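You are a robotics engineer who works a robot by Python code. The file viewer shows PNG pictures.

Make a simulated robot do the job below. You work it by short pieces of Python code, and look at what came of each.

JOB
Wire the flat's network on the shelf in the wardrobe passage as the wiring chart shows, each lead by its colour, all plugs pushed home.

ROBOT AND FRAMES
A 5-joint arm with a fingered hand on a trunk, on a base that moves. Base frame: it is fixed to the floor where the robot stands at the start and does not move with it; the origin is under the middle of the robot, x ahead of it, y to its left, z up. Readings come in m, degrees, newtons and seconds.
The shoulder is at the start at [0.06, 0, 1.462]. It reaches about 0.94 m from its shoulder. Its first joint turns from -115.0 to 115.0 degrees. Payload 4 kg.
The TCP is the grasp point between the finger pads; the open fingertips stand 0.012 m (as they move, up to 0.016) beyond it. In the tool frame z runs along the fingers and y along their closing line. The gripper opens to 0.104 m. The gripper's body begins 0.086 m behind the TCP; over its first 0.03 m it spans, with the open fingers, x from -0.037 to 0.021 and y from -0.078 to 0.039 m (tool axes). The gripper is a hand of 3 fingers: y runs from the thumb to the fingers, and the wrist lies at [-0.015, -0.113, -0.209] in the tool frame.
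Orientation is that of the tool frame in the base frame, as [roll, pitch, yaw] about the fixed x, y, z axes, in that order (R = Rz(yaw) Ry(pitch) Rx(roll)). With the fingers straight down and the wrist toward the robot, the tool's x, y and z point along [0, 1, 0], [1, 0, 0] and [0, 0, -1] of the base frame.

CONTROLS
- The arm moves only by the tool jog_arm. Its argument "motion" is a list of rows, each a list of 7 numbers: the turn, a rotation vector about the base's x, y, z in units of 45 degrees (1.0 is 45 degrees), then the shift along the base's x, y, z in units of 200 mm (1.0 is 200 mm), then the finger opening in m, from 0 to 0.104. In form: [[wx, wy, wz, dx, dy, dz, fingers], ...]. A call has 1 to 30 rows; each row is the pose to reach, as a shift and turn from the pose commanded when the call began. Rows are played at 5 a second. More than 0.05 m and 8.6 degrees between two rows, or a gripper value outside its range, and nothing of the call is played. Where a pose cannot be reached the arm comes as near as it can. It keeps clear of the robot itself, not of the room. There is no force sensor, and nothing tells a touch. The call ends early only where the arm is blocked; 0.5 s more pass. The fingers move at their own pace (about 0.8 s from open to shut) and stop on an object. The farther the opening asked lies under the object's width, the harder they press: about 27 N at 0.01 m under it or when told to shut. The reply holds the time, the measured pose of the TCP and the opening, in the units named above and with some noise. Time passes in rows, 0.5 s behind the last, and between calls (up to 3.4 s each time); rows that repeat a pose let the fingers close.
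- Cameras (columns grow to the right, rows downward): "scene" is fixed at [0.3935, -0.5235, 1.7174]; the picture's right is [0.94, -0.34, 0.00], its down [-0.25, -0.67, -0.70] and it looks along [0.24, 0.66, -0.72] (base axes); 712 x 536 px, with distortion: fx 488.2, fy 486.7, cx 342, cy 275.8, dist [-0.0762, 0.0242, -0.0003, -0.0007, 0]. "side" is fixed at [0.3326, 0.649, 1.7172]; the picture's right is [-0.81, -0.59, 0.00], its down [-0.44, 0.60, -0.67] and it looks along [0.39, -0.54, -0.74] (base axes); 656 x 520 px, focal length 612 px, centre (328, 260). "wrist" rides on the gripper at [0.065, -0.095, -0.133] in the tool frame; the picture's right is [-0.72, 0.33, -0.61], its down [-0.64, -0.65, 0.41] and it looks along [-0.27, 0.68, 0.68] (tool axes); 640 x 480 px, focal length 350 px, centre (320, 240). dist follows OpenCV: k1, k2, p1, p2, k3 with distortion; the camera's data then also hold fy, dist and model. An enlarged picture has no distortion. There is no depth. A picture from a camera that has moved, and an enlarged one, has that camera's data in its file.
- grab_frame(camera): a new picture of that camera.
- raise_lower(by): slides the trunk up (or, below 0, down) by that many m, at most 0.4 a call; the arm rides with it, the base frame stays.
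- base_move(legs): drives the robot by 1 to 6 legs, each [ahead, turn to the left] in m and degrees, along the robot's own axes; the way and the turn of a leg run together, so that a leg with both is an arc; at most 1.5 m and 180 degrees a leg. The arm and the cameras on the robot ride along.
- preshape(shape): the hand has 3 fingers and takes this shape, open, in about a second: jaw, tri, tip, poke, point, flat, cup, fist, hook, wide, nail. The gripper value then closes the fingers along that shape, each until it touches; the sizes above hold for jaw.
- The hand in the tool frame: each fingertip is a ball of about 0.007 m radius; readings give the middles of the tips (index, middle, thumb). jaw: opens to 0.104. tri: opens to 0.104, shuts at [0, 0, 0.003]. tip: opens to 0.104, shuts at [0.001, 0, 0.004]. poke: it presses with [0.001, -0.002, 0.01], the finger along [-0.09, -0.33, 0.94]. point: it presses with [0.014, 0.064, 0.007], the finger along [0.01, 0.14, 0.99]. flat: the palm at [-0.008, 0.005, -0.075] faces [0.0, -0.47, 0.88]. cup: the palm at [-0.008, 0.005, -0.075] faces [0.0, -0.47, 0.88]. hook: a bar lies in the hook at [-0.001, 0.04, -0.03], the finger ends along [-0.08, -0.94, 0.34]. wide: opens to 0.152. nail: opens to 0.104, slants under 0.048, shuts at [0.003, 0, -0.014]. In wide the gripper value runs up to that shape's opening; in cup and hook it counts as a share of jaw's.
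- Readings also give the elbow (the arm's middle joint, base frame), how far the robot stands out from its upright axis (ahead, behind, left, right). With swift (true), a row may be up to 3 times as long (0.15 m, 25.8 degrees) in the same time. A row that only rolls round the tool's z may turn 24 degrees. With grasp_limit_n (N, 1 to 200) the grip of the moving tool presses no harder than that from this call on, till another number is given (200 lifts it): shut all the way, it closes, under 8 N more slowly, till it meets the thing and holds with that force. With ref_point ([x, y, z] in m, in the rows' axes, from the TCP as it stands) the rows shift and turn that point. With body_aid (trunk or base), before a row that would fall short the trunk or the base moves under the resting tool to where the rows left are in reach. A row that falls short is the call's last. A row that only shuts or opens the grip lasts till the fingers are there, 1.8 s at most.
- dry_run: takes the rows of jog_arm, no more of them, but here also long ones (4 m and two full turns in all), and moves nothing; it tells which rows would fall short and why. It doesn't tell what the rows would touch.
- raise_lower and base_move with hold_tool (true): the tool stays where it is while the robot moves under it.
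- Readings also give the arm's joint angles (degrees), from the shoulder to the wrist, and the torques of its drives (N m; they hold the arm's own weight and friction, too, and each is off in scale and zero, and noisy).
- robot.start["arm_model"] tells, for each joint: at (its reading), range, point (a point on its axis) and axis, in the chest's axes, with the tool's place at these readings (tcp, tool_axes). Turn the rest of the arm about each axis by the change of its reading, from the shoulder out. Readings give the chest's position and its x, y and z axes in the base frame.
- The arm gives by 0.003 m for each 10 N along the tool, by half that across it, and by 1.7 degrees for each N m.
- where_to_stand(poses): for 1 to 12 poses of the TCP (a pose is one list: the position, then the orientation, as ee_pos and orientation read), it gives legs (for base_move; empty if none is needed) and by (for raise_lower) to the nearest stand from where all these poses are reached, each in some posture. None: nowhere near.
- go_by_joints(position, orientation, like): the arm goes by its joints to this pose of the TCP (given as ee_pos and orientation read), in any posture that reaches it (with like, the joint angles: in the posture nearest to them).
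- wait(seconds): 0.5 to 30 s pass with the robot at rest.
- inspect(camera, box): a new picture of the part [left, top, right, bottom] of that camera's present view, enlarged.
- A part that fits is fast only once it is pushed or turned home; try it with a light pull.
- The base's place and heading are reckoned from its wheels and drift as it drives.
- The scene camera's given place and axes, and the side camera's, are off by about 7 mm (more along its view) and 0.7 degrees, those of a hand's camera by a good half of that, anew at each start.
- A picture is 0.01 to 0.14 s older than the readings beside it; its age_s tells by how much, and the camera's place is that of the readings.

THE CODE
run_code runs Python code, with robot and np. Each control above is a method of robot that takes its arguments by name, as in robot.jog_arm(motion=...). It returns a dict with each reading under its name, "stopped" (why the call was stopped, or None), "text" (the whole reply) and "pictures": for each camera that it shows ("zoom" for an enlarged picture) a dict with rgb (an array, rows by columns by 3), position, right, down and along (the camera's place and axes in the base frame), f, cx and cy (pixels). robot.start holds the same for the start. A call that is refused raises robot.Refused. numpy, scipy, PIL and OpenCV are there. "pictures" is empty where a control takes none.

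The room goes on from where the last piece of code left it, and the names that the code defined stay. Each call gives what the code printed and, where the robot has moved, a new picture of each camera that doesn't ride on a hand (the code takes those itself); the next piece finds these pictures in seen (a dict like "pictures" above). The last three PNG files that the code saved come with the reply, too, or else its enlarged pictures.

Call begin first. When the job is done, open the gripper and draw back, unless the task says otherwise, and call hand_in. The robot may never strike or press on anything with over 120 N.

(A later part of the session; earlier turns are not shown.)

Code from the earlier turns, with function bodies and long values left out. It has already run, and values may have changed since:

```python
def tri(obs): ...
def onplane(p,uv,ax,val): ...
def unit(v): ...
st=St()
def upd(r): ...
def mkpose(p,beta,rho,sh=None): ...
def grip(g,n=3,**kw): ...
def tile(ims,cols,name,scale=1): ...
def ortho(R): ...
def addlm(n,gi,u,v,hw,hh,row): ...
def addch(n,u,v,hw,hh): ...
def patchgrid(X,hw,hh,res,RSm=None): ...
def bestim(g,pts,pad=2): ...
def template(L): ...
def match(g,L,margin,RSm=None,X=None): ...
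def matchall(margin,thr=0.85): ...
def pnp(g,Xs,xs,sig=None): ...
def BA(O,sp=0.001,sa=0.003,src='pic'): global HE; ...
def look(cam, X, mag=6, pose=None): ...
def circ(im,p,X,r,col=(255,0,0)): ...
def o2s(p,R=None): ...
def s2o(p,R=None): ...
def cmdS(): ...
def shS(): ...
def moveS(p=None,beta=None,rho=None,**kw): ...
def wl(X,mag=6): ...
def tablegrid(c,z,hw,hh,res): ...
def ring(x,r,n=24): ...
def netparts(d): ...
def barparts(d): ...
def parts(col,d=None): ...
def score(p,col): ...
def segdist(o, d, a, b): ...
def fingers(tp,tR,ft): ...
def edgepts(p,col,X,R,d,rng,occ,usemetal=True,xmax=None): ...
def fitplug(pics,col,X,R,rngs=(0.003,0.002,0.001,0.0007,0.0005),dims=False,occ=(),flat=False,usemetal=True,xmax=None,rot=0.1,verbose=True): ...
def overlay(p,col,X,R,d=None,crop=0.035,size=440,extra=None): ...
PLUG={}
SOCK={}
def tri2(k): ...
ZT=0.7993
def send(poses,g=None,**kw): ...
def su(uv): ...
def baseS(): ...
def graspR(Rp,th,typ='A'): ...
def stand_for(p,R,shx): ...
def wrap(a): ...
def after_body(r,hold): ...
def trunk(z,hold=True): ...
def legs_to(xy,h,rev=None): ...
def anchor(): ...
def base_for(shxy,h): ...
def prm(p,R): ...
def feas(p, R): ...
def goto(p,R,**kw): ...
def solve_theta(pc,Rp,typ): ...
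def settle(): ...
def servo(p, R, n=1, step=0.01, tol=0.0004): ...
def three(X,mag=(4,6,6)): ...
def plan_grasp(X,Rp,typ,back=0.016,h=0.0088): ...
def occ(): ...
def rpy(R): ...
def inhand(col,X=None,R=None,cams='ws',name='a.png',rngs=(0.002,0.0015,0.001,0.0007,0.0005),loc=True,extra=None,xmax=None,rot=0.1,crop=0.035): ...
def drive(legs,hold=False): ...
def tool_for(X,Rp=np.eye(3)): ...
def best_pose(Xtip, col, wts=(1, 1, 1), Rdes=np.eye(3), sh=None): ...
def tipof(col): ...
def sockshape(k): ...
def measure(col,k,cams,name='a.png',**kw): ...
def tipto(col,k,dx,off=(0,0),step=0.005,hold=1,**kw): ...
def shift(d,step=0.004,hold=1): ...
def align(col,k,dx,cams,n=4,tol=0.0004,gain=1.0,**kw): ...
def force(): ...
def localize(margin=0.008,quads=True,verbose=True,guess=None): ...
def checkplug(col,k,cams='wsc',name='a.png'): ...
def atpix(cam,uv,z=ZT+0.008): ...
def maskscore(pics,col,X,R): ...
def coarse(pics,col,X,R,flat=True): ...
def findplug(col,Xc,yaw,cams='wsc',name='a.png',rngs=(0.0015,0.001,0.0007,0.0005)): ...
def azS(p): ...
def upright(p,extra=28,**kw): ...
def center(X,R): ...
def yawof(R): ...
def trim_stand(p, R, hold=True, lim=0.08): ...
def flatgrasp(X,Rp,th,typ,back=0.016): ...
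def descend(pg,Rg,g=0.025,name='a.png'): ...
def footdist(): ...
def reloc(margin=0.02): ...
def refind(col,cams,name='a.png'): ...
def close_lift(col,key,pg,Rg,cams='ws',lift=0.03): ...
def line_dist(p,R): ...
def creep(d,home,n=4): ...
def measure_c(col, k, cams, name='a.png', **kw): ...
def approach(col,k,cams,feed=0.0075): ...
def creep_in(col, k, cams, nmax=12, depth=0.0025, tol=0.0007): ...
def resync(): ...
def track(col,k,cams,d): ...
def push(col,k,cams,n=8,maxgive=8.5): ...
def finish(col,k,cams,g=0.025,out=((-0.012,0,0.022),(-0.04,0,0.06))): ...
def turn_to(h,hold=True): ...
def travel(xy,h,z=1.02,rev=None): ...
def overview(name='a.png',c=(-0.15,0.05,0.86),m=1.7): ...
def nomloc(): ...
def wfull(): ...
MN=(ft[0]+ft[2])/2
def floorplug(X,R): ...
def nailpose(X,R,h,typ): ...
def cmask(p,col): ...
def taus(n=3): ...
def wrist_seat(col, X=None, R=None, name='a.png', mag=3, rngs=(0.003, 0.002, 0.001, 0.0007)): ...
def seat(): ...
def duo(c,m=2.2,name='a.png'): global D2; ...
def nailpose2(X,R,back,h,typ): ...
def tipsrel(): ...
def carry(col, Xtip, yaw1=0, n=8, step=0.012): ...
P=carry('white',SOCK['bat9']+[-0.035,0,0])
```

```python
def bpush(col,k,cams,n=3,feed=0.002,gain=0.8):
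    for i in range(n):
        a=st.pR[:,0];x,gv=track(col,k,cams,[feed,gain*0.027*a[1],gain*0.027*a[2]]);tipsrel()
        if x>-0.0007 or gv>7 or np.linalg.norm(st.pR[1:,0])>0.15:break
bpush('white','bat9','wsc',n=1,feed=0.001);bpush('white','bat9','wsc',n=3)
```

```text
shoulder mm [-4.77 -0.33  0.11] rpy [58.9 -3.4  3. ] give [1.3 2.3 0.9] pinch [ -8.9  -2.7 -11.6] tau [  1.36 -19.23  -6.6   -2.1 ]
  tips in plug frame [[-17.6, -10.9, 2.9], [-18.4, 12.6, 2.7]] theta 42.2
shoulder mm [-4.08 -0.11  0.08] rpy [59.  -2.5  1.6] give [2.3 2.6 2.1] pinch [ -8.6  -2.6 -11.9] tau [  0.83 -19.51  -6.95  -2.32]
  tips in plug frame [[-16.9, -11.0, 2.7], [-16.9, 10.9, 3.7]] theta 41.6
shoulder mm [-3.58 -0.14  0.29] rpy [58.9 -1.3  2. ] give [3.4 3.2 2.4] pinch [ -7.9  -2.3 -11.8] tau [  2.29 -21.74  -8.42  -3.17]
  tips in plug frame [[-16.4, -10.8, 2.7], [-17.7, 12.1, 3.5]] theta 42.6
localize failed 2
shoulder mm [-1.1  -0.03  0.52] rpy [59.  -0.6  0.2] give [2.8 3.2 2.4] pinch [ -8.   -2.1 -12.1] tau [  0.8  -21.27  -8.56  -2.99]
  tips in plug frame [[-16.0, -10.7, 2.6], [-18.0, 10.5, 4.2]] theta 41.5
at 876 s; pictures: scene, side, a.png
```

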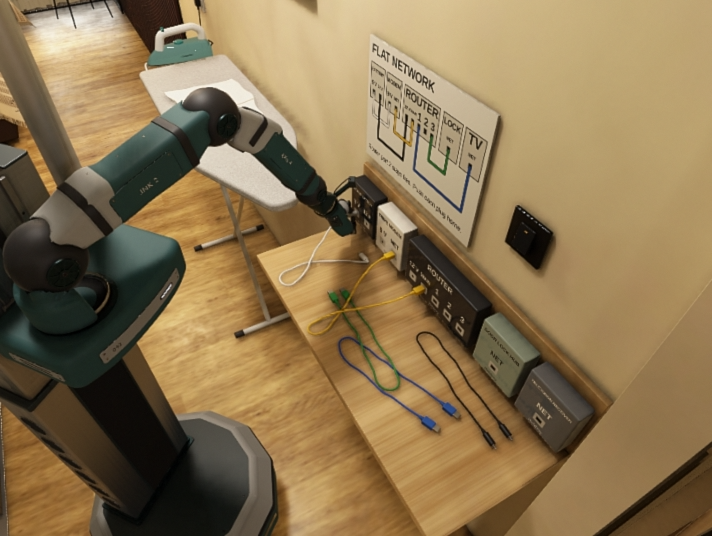

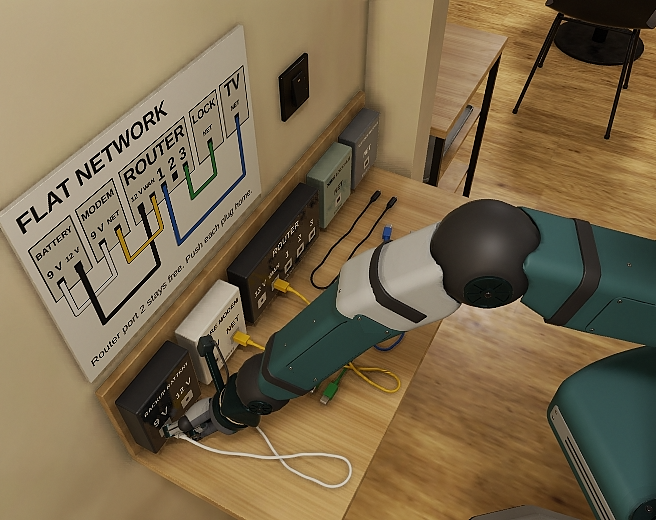

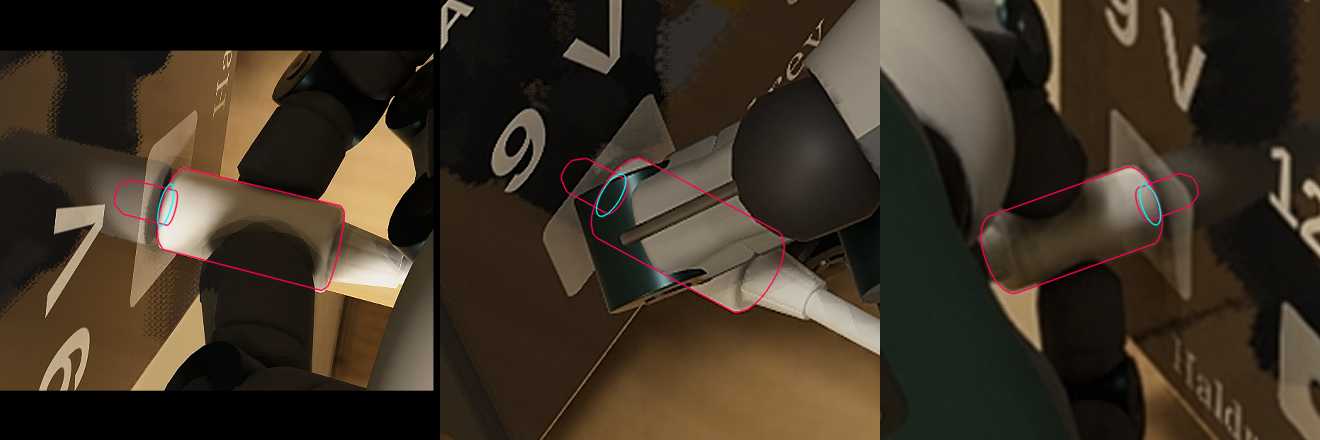

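```python
def track2(col,k,cams,d):
    # as track, but goes on with the fixed cameras where the wrist camera finds too few landmarks
    tp0,tR0=st.tp.copy(),st.tR.copy();shift(d,step=0.002)
    if localize(0.005,verbose=False,guess=(tp0+0.5*np.array(d),tR0)) is None:
        cams=cams.replace('w','');X,R=st.pX+0.5*np.array([d[0],0,0]),st.pR
    else:X=st.tp+st.tR@st.hX;R=st.tR@st.hR
    c=X-R[:,0]*0.006
    pics={x:(wl(c,4) if x=='w' else look({'s':'side','c':'scene'}[x],c)) for x in cams}
    X,R,_=fitplug(list(pics.values()),col,X,R,occ=occ(),rngs=(0.002,0.0015,0.001,0.0007,0.0005),xmax=-0.0003,verbose=False)
    st.hX=st.tR.T@(X-st.tp);st.hR=st.tR.T@R;st.pX,st.pR=X,R
    give=(cmdS()[0]-st.tp)*1000
    print(cams,'shoulder mm',((X-SOCK[k])*1000).round(2),'rpy',rpy(R),'give',give.round(1),'tau',st.tau[[0,1,3,5]])
    tile([overlay(p,col,X,R,extra=sockshape(k)) for p in pics.values()],3,'a.png')
    return X[0],give[0]
track=track2
track('white','bat9','wsc',[0.002,0,0.0003]);tipsrel()
track('white','bat9','wsc',[0.0015,0.0005,0.0005]);tipsrel()
```

```text
wsc shoulder mm [-0.21 -0.06  0.91] rpy [59.   0.8 -1.5] give [3.5 3.  2. ] tau [  0.23 -20.8   -8.37  -2.92]
  tips in plug frame [[-15.1, -11.3, 2.1], [-17.5, 11.2, 2.7]] theta 40.8
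wsc shoulder mm [-0.33 -0.62  1.7 ] rpy [58.9 -1.3 -2.1] give [4.2 3.6 2.7] tau [  1.31 -22.98  -9.81  -3.75]
  tips in plug frame [[-14.5, -11.5, 1.6], [-17.0, 11.9, 3.4]] theta 39.1
at 877 s; pictures: scene, side, a.png
```

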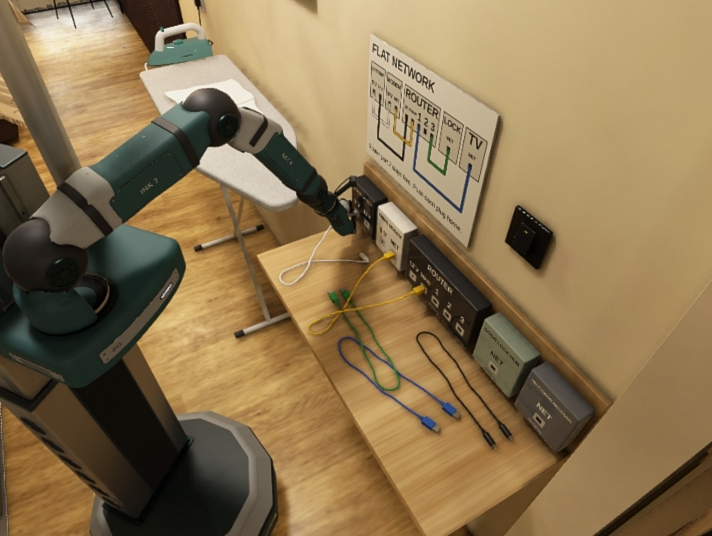

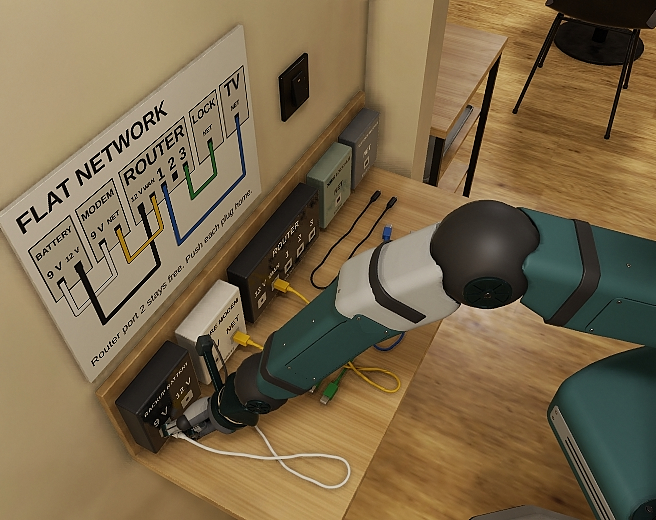

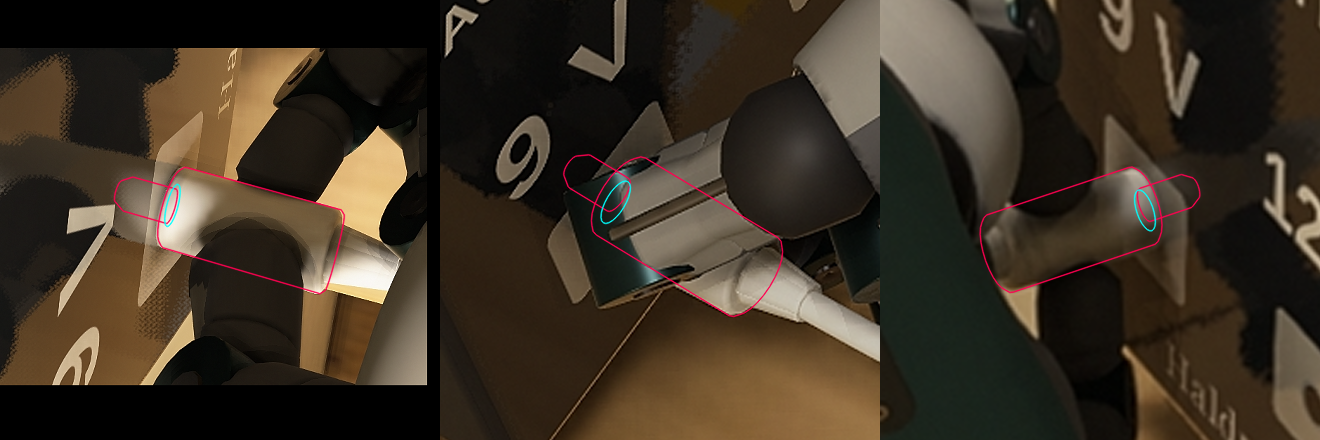

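```python
track('white','bat9','wsc',[-0.004,-0.003,-0.003]);tipsrel()
track('white','bat9','wsc',[-0.002,-0.0005,-0.0005]);tipsrel()
```

```text
wsc shoulder mm [ 0.2  -0.41  0.8 ] rpy [58.9 -0.9  0.4] give [0.8 1.6 0.3] tau [  2.47 -17.91  -5.56  -0.99]
  tips in plug frame [[-15.9, -11.7, 2.2], [-16.3, 11.5, 4.2]] theta 41.6
wsc shoulder mm [ 0.59 -0.15  0.74] rpy [58.8 -4.6  2.5] give [-1.   1.3  0. ] tau [  1.37 -16.82  -4.68  -0.72]
  tips in plug frame [[-18.2, -9.3, 2.6], [-16.1, 12.4, 4.4]] theta 41.2
at 879 s; pictures: scene, side, a.png
```

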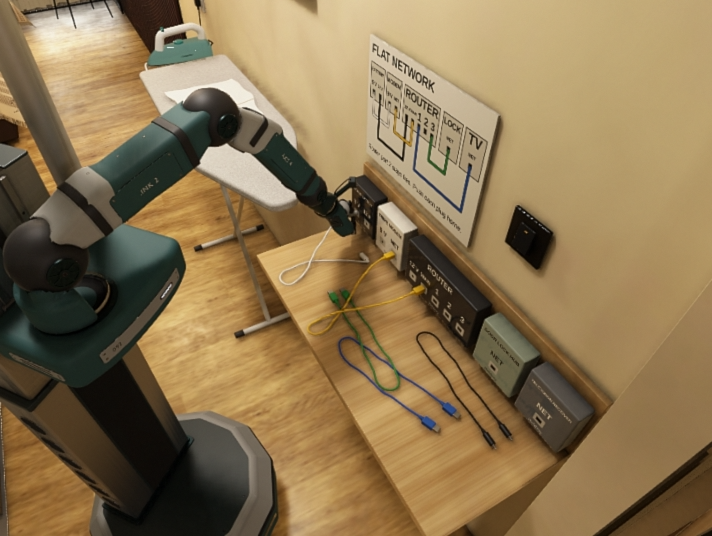

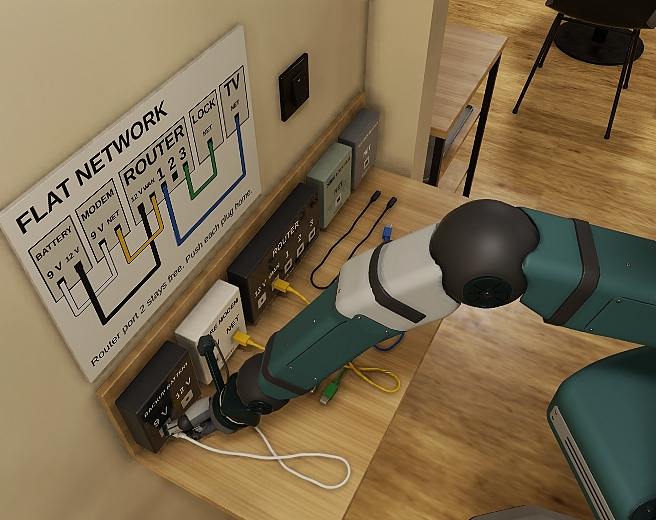

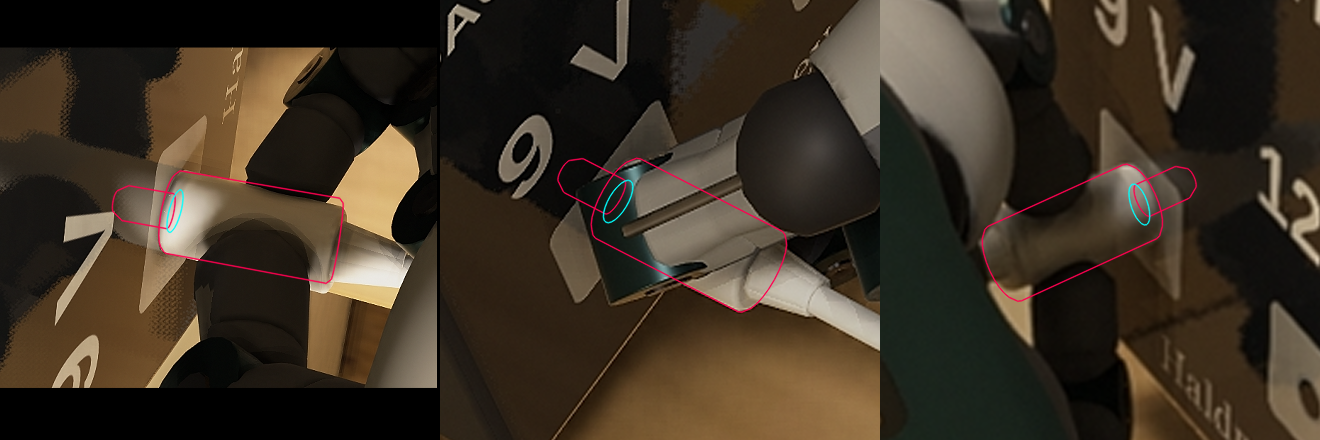

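```python
def letgo(col,k,cams='wsc',g=0.024,chk=True):
    R=cmdS()[1];c=unit(np.cross([1,0,0],-R[:,1] if st.typ=='A' else R[:,1]));print('off along',c.round(2))
    grip(g,4)
    shift(np.array([-0.010,0,0])+0.022*c,step=0.005);shift(np.array([-0.04,0,0.04])+0.025*c,step=0.015);resync();reloc(0.012)
    if chk:checkplug(col,k,cams)
shift([0.001,-0.001,0]);letgo('white','bat9')
overview('b.png')
```

```text
off along [ 0.   -0.86  0.51]
coarse 8 0 shift mm [-0.1 -0.4  0.9] yaw -0.04
loc n=9 med=0.02px tcp [-0.0599  0.3794  0.9229] true-cmd mm [-0.03  0.06 -0.11] deg [-0.03 -0.12 -0.04]
anchored: base [ -0.7179   0.2059 -49.8483] sh [-0.6792  0.16    1.2219]
white X [-0.0001  0.4138  0.8644] rpy [ 0.  -2.5 -1.4] n [73, 101, 68] med 0.48
bat9 shoulder - socket mm [-0.06  0.21 -0.23]
at 885 s; pictures: scene, side, a.png, b.png
```

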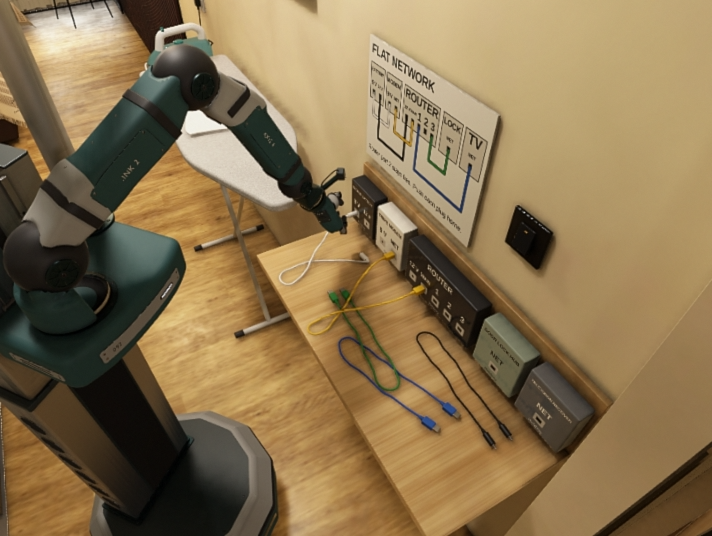

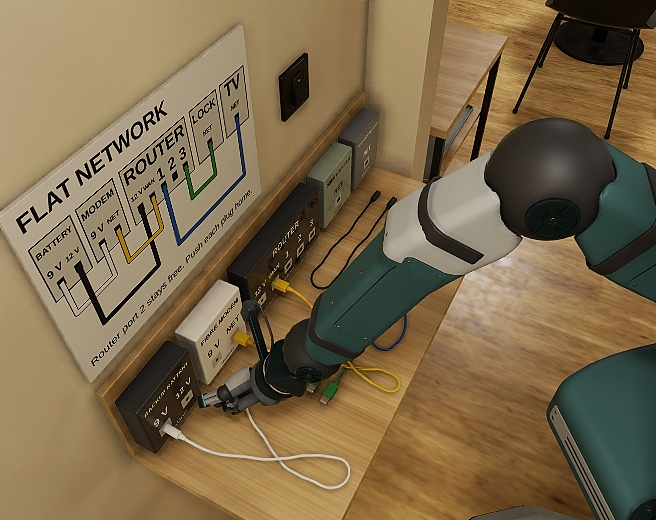

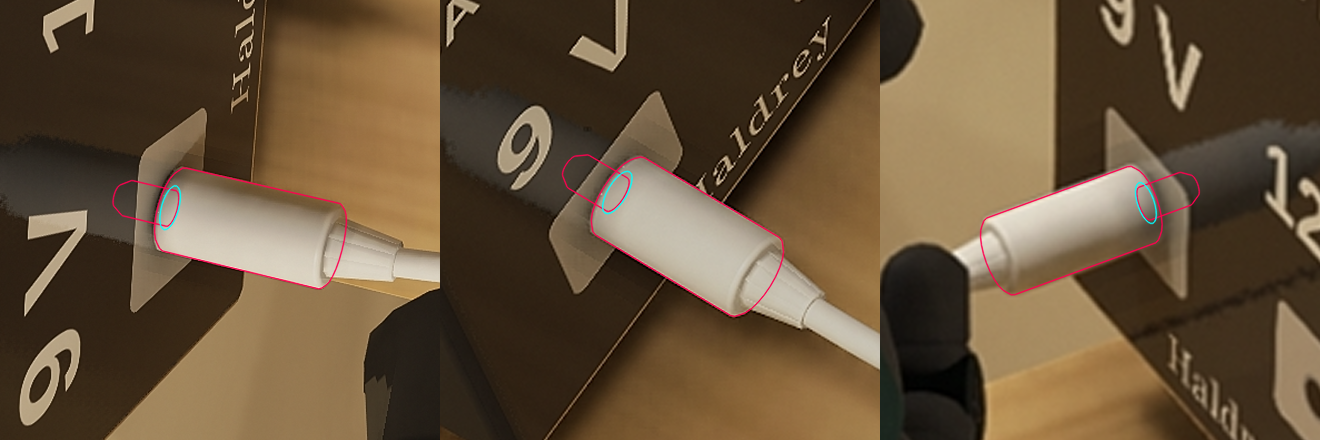

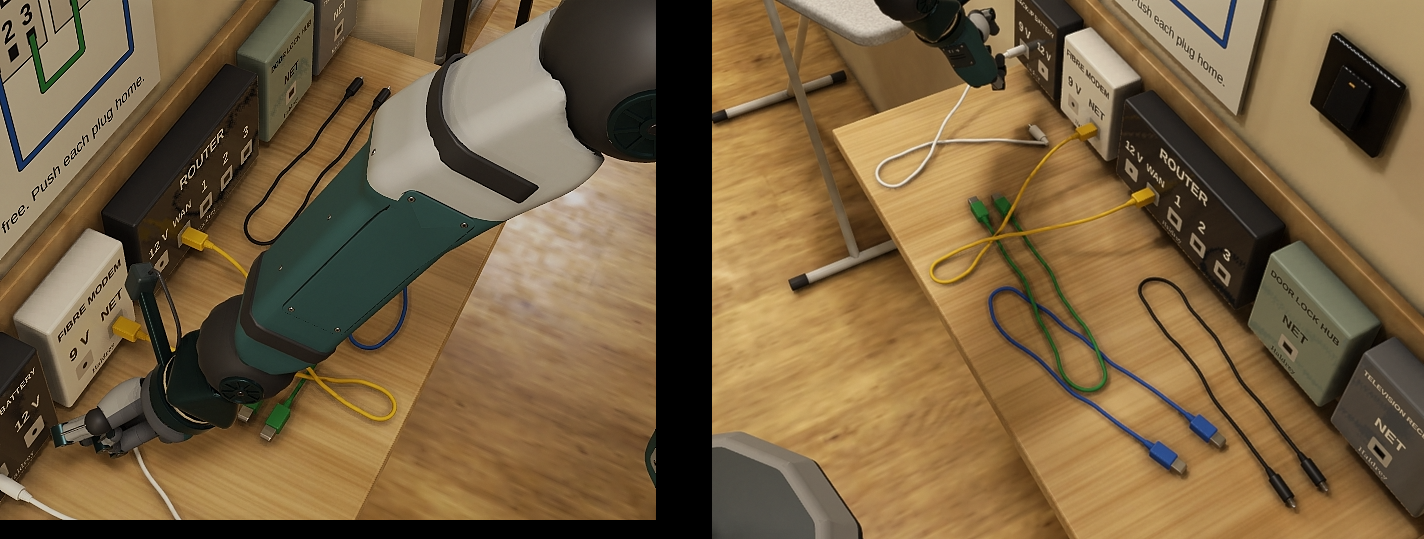

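```python
moveS([-0.14,0.33,0.97],60,90,step=0.02);moveS([-0.2,0.18,0.95],55,20);reloc()
c=atpix('scene',(363,258));print(c)
PLUG['wh2']=findplug('white',c,95,cams='ws',name='b.png')
X,R=PLUG['wh2'];pg,Rg=nailpose2(X,R,0.013,0.006,'A')
duo(c,3)
```

```text
coarse 8 0 shift mm [-0.1  0.7  0.1] yaw 0.33
loc n=10 med=0.02px tcp [-0.2004  0.1815  0.9499] true-cmd mm [-0.28  0.72 -0.13] deg [-0.16 -0.08 -0.13]
anchored: base [ -0.7184   0.2055 -49.6496] sh [-0.6796  0.1598  1.2219]
[-0.0435  0.2981  0.8073]
  coarse score 1.01 [ 4.8  4.7 -0.1]
white X [-0.0401  0.3161  0.8059] rpy [ 0.  -0.1 94.5] n [103, 35, 88, 20] med 0.46
theta 4.8 joints [ 19.13 -11.57  66.46  -2.15   7.92   0.58]
at 890 s; pictures: scene, side, b.png, a.png
```

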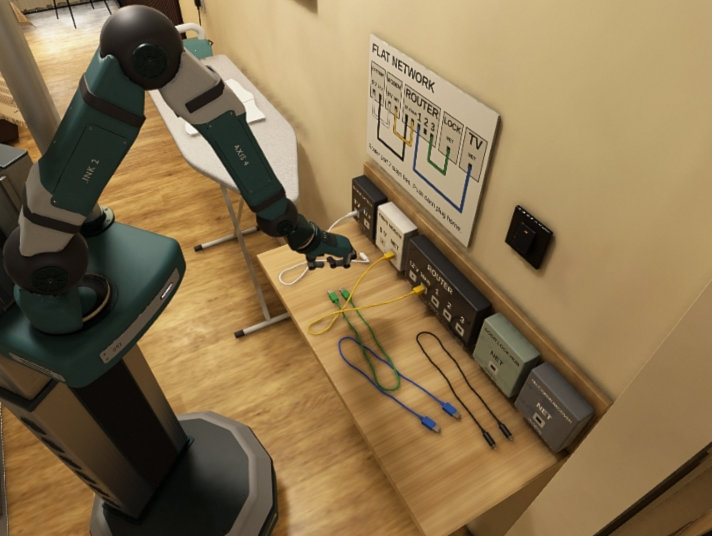

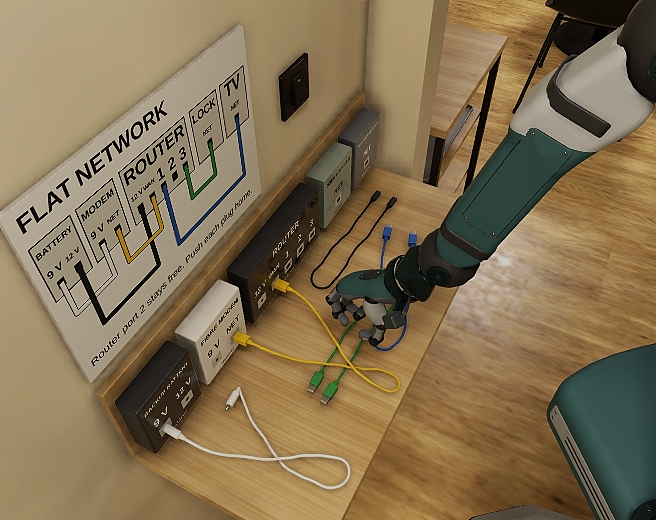

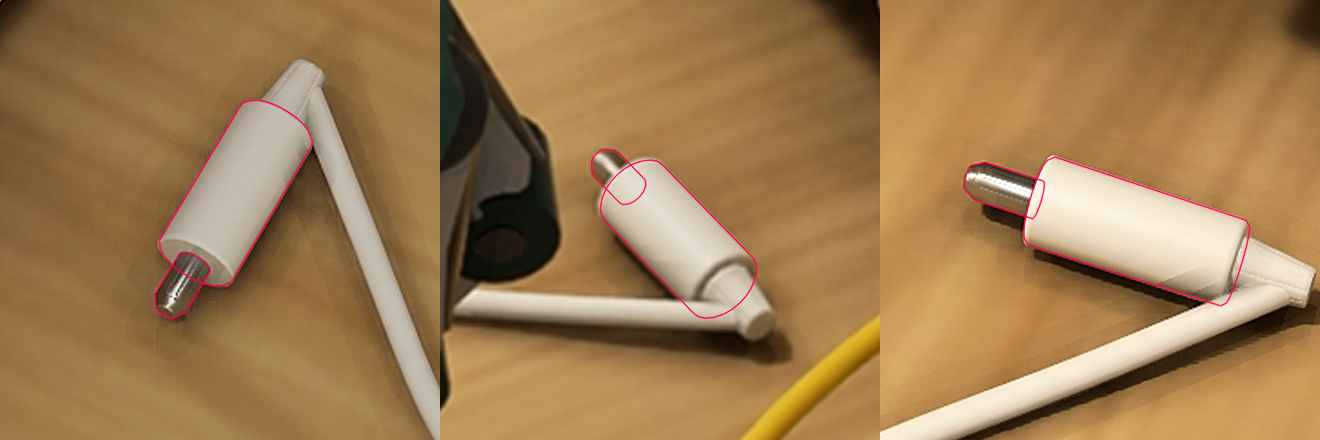

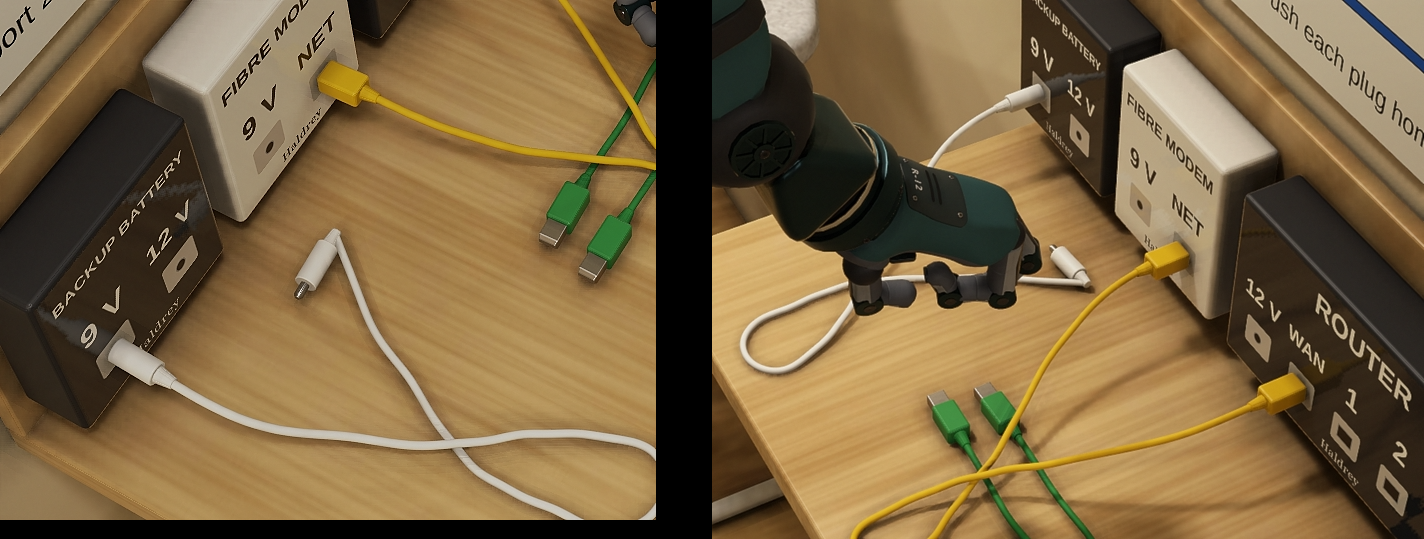

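```python
for uv in [(337,232),(355,290),(375,340),(410,378),(435,420),(452,445),(480,485),(520,510)]:print(uv,onplane(D2[0],np.array(uv,float),2,ZT+0.0025).round(3))
for uv,uv2 in [((452,445),(850,305))]:print(tri([(D2[0],np.array(uv,float)),(D2[1],np.array(uv2,float)-[712,0])]))
```

```text
(337, 232) [-0.036  0.278  0.802]
(355, 290) [-0.065  0.304  0.802]
(375, 340) [-0.091  0.325  0.802]
(410, 378) [-0.119  0.334  0.802]
(435, 420) [-0.143  0.348  0.802]
(452, 445) [-0.158  0.356  0.802]
(480, 485) [-0.182  0.368  0.802]
(520, 510) [-0.207  0.369  0.802]
(array([-0.1696,  0.355 ,  0.7924]), [13.3, 13.3])
at 890 s; pictures: none, as the robot has not moved
```

```python
X,R=PLUG['wh2'];pg,Rg=nailpose2(X,R,0.008,0.006,'A')
_,b,ro,_=prm(pg,Rg);pc=pg+Rg@MN+[-0.0035,0,0]
for i in range(4):Rg=st.Rso@mkpose(s2o(pg),b-4,ro);pg=pc-Rg@MN
print(b,ro,pg,Rg)
grip(0.019,3);print(st.r['fingertips'])
goto(pg+[-0.05,0,0.08],Rg);servo(pg+[-0.02,0,0.025],Rg,0,step=0.015);t0=taus(2);print(t0)
servo(pg+[-0.006,0,0.02],Rg,0,step=0.004);print(taus(2)-t0)
tile(three(pc+[0,0,0.02],mag=(3,4,5)),3,'a.png',0.8)
```

```text
theta 5.1 joints [ 19.55 -11.5   66.31  -2.12   8.44   0.58]
52.69894682298381 8.43997155771011 [-0.0419  0.3071  0.7914] [[-0.0848  0.9945  0.0611]
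 [ 0.9917  0.0782  0.1022]
 [ 0.0969  0.0693 -0.9929]]
[[0.0029, 0.0166, -0.0137], [-0.0088, -0.0041, -0.0479], [0.0016, -0.0166, -0.015]]
localize failed 2
localize failed 2
[-16.69  -3.69  -0.7 ]
localize failed 2
localize failed 2
[-2.42 -4.53 -2.29]
at 898 s; pictures: scene, side, a.png
```

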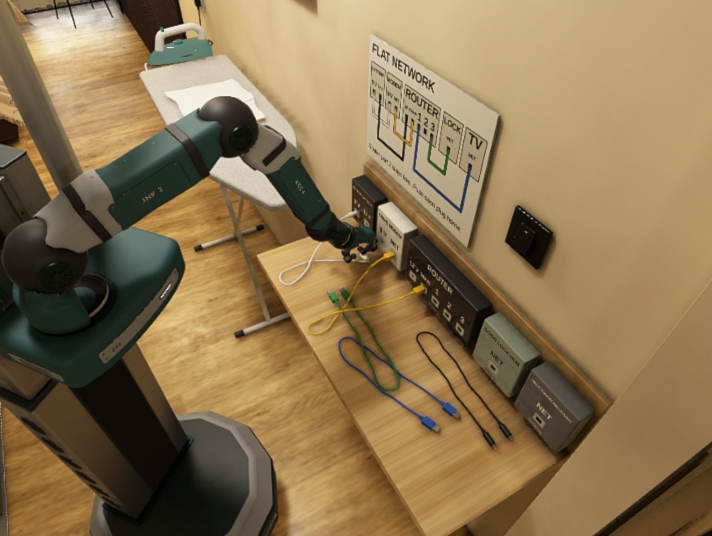

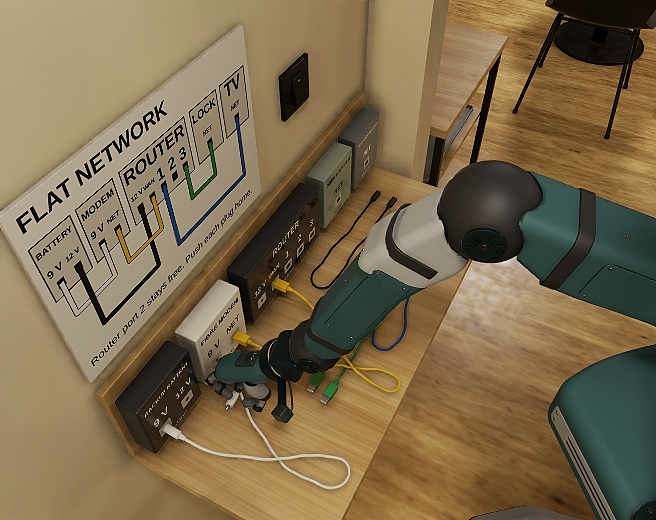

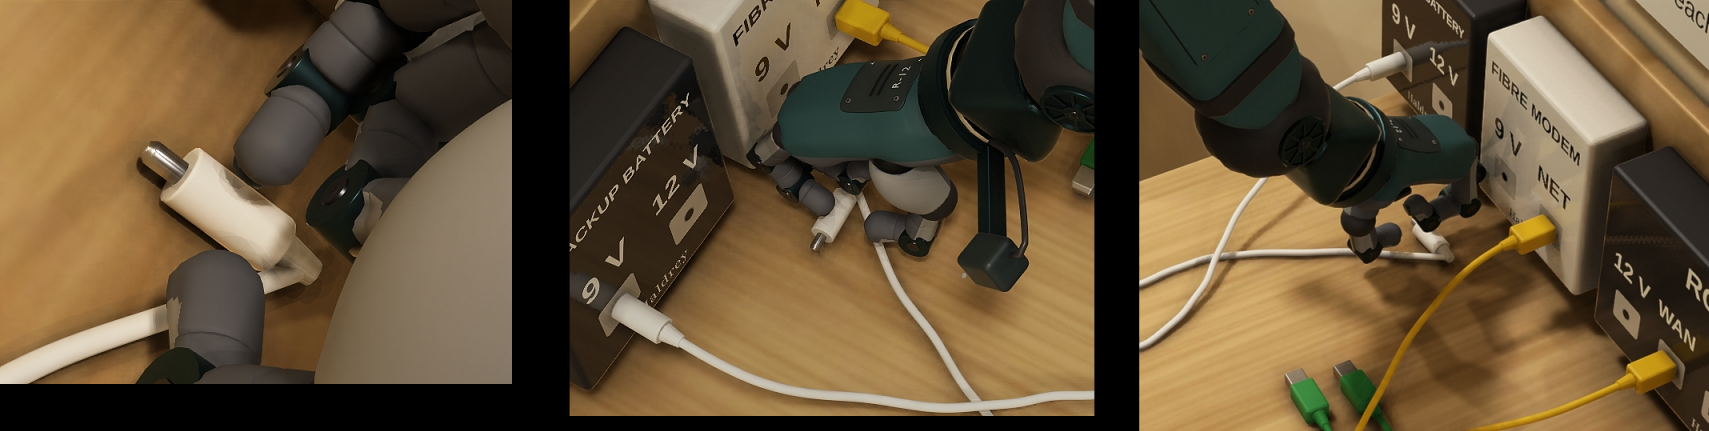

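```python
shift([-0.03,0,0.0],step=0.01);shift([-0.05,0,0.06],step=0.02);moveS([-0.16,0.28,0.93],55,20);reloc()
checkplug('yellow','modN','wsc',name='b.png')
upd(robot.preshape(shape='point'));st.g=0.104;print(st.r['fingertips'],st.w,st.r['text'][:300])
localize(0.005)
tile(three(st.tp+st.tR@np.array([0,0.03,-0.03]),mag=(1.2,3,4)),3,'a.png',0.8)
```

```text
coarse 7 0 shift mm [ 1.4 -1.   0.5] yaw -0.22
loc n=8 med=0.01px tcp [-0.1588  0.2792  0.9303] true-cmd mm [-0.22  0.23 -0.24] deg [-0.04 -0.12 -0.07]
anchored: base [ -0.7161   0.2067 -49.942 ] sh [-0.6774  0.1608  1.223 ]
yellow X [-0.0003  0.2245  0.8643] rpy [0.4 1.  0.7] n [0, 104, 106] med 0.28
modN shoulder - socket mm [-0.26 -0.03  0.19]
[[0.0139, 0.0683, -0.0036], [-0.0095, -0.0082, -0.0525], [0.0185, 0.0346, -0.0272]] 0.0 t: 903.1
ee_pos: [0.6004, 0.304, 0.9299]
orientation: [-176.3, -11.2, 92.1]
width: 0.0
shape: point
fingertips: [[0.0139, 0.0683, -0.0036], [-0.0095, -0.0082, -0.0525], [0.0185, 0.0346, -0.0272]]
joint angles: [-59.9, 41.1, 0.0, 116.7, 0.0, -12.8, 19.8]
joint torques: [-0.04, -13.48, 0.02, -3.5, -0.
loc n=7 med=0.01px tcp [-0.1584  0.2793  0.9296] true-cmd mm [ 0.45  0.06 -0.65] deg [-0.12  0.07  0.02]
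at 903 s; pictures: scene, side, b.png, a.png
```

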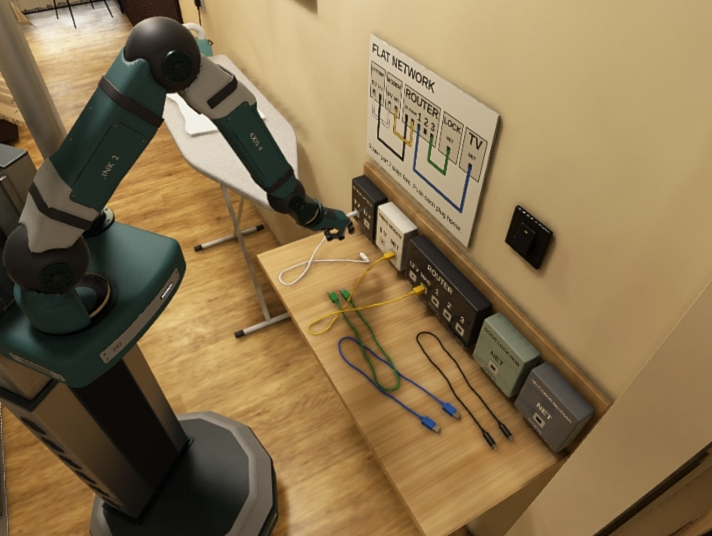

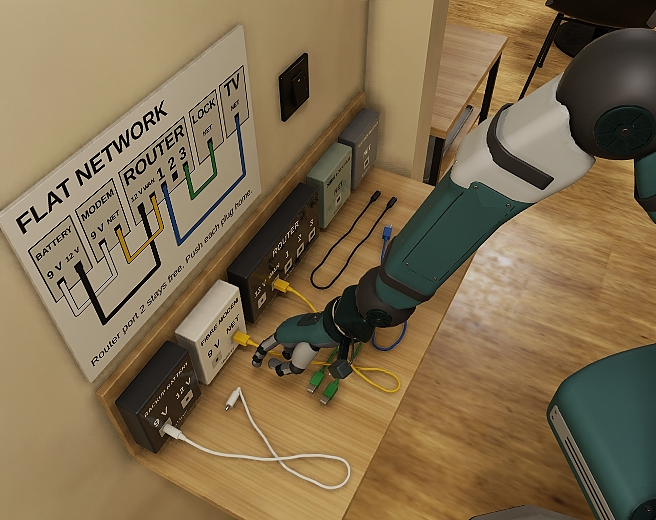

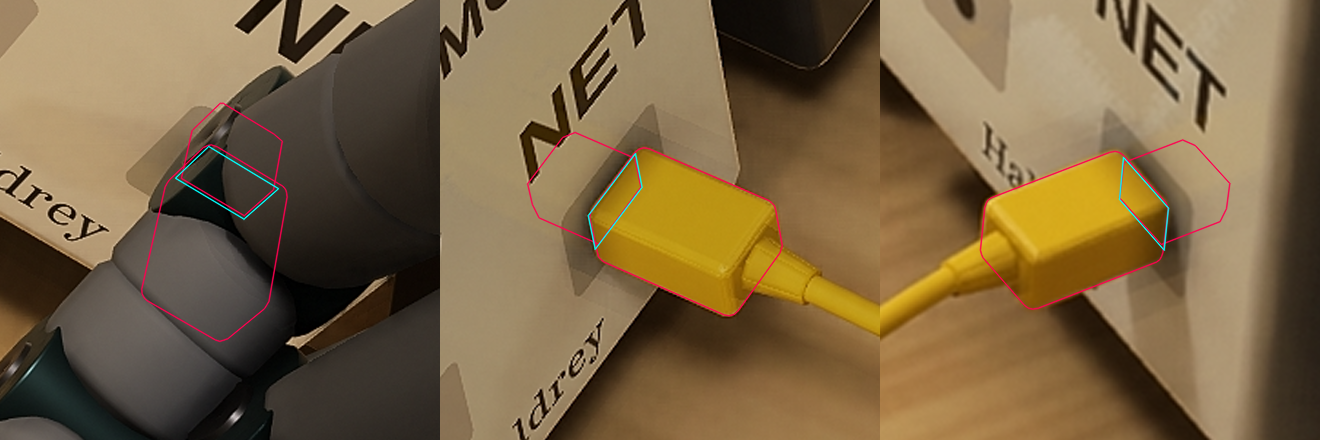

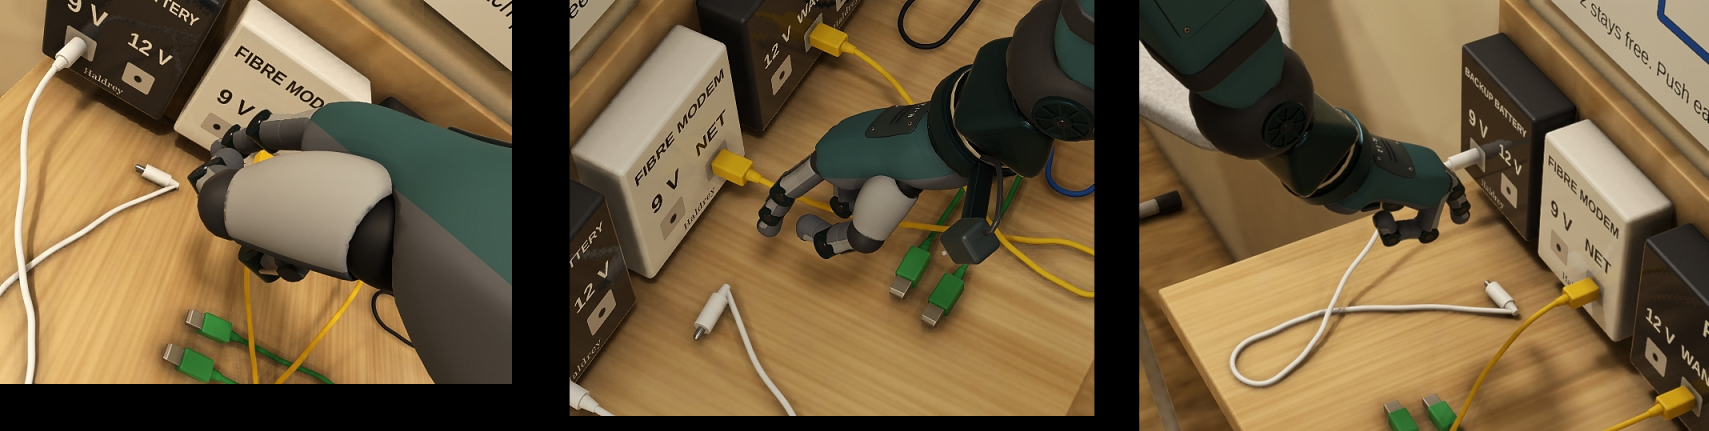

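```python
FT=np.array([0.0139,0.0683,-0.0036])
def fpose(f,beta,rho):
    f=np.array(f,float);p=f.copy()
    for i in range(6):R=st.Rso@mkpose(s2o(p),beta,rho);p=f-R@FT
    return p,R
def fmove(f,beta=60,rho=0,**kw):
    p,R=fpose(f,beta,rho);moveS(p,beta,rho,**kw)
def fnow():
    g=localize(0.005,verbose=False);f=st.tp+st.tR@np.array(st.r['fingertips'][0])
    if g is not None:st.tso=st.tp-st.Rso@st.cmd_p
    print('finger',f.round(4),'above shelf mm',round((f[2]-ZT)*1000,1),g is not None);return f
def fdown(xy,beta=60,rho=0,hs=(0.014,0.011,0.009,0.008,0.007,0.006),thr=1.0):
    t0=None
    for h in hs:
        fmove([xy[0],xy[1],ZT+h],beta,rho,step=0.004,hold=1);t=taus(2)
        if t0 is None:t0=t
        print(h,(t-t0).round(2))
        if t[0]-t0[0]>thr:break
    return h
fmove([-0.085,0.345,0.88],step=0.02,hold=1);fnow()
fmove([-0.085,0.345,0.825],step=0.01,hold=1);fnow()
h=fdown((-0.085,0.345));fnow()
duo([-0.11,0.32,0.82],3)
```

```text
finger [-0.0927  0.3427  0.8778] above shelf mm 78.5 True
finger [-0.0925  0.3447  0.8205] above shelf mm 21.2 True
0.014 [0. 0. 0.]
0.011 [ 0.48 -0.24  0.04]
0.009 [0.81 0.02 0.15]
0.008 [ 1.41 -0.15  0.44]
localize failed 2
localize failed 2
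finger [-0.0907  0.3437  0.8057] above shelf mm 6.4 False
at 913 s; pictures: scene, side, a.png
```

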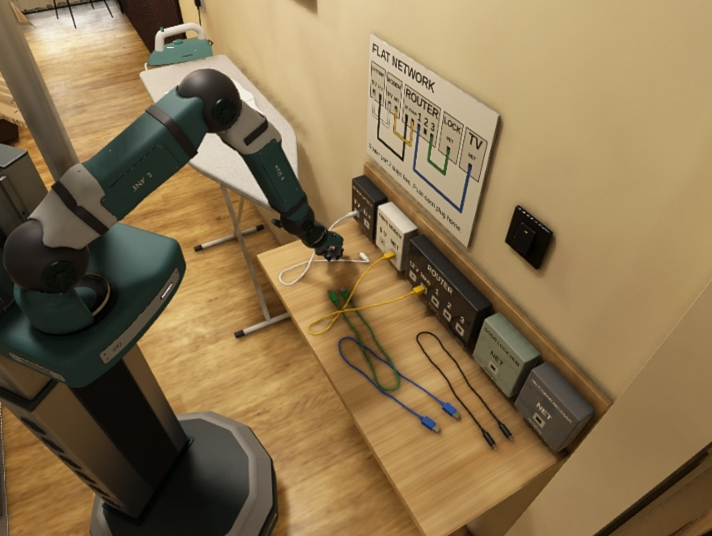

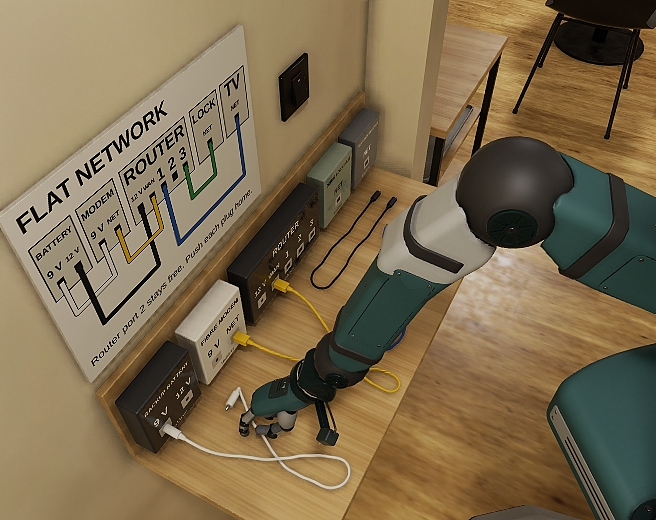

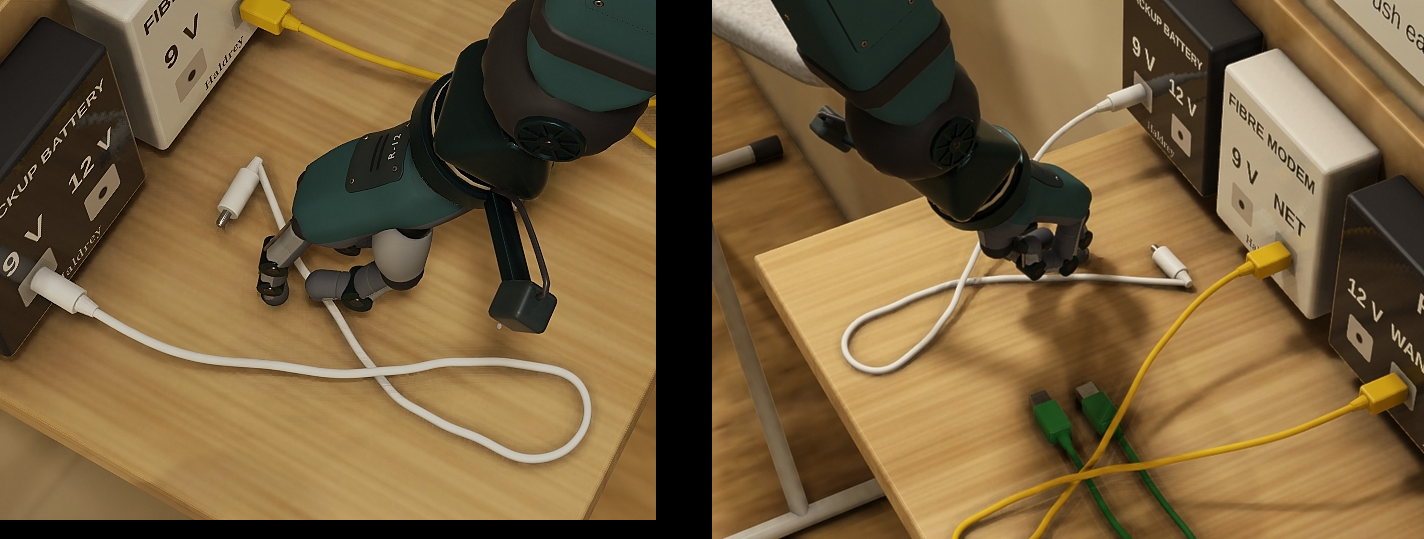

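```python
FT=np.array(st.r['fingertips'][0]);print(FT)
f=cmdS()[0]+cmdS()[1]@FT;print(f)
z=f[2]+0.0012
fmove([-0.105,0.315,z],step=0.005,hold=1);print(taus(1));a=look('side',np.array([-0.11,0.32,0.82]),3)
fmove([-0.12,0.285,z],step=0.005,hold=1);print(taus(1))
duo([-0.11,0.32,0.82],3);tile([a]+D2,3,'a.png',0.8)
```

```text
[ 0.0141  0.0627 -0.0013]
[-0.0907  0.3437  0.8057]
[-14.67  -1.91  -0.52]
[-14.08  -2.32  -0.45]
at 918 s; pictures: scene, side, a.png
```

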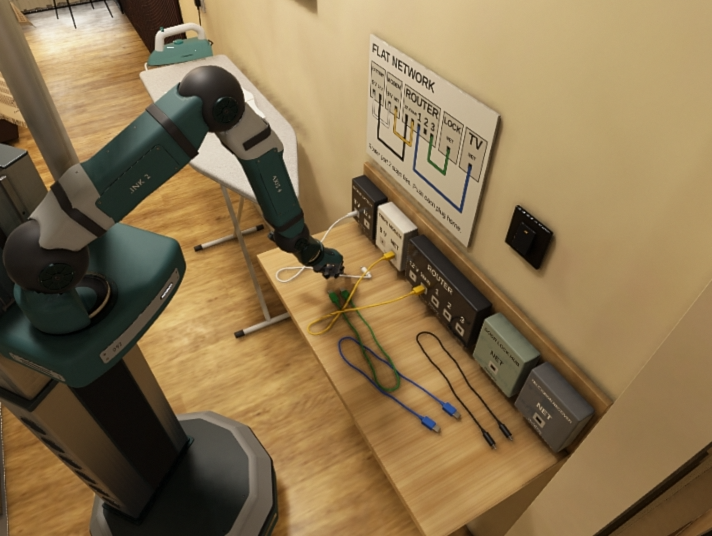

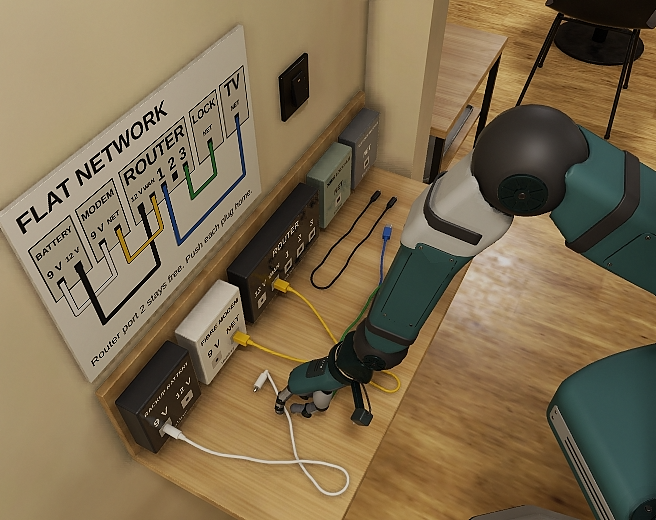

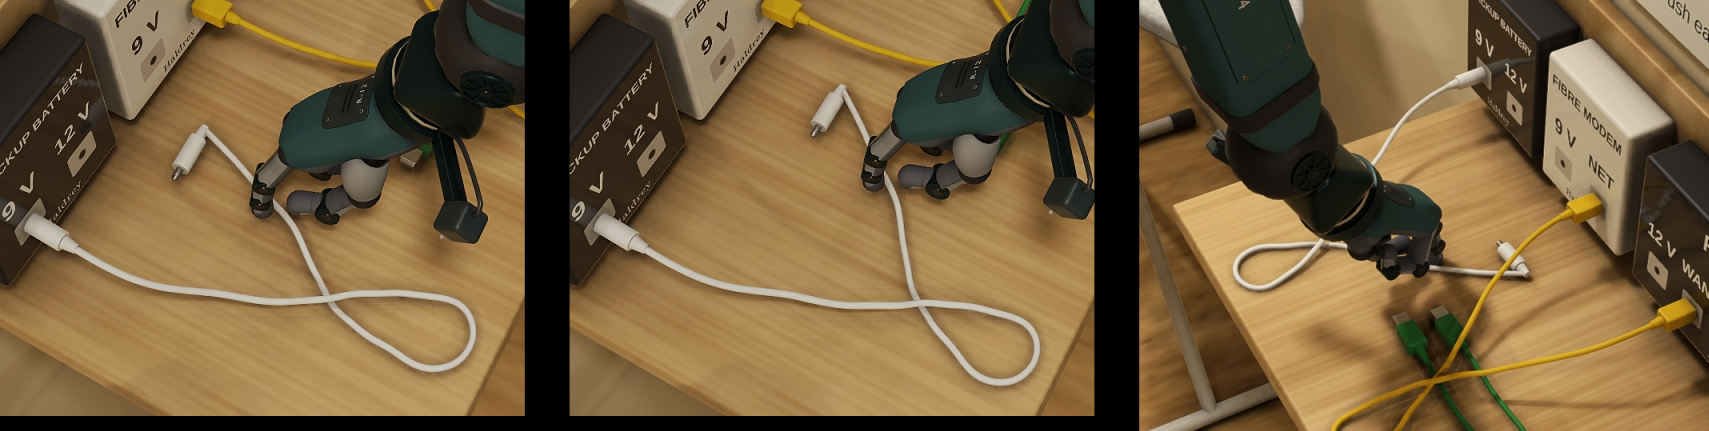

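```python
fmove([-0.118,0.29,0.83],step=0.005);fmove([-0.14,0.2,0.95],55,20,step=0.03,hold=1);reloc()
duo([-0.11,0.29,0.82],3)
c=atpix('side',(260,380));print(c)
```

```text
coarse 8 0 shift mm [ 1.   0.3 -1.2] yaw 0.17
loc n=9 med=0.01px tcp [-0.2031  0.2029  0.9491] true-cmd mm [0.14 0.4  0.43] deg [-0.07  0.13 -0.09]
anchored: base [ -0.7151   0.207  -49.8572] sh [-0.6764  0.1611  1.2216]
[-0.0618  0.2517  0.8073]
at 921 s; pictures: scene, side, a.png
```

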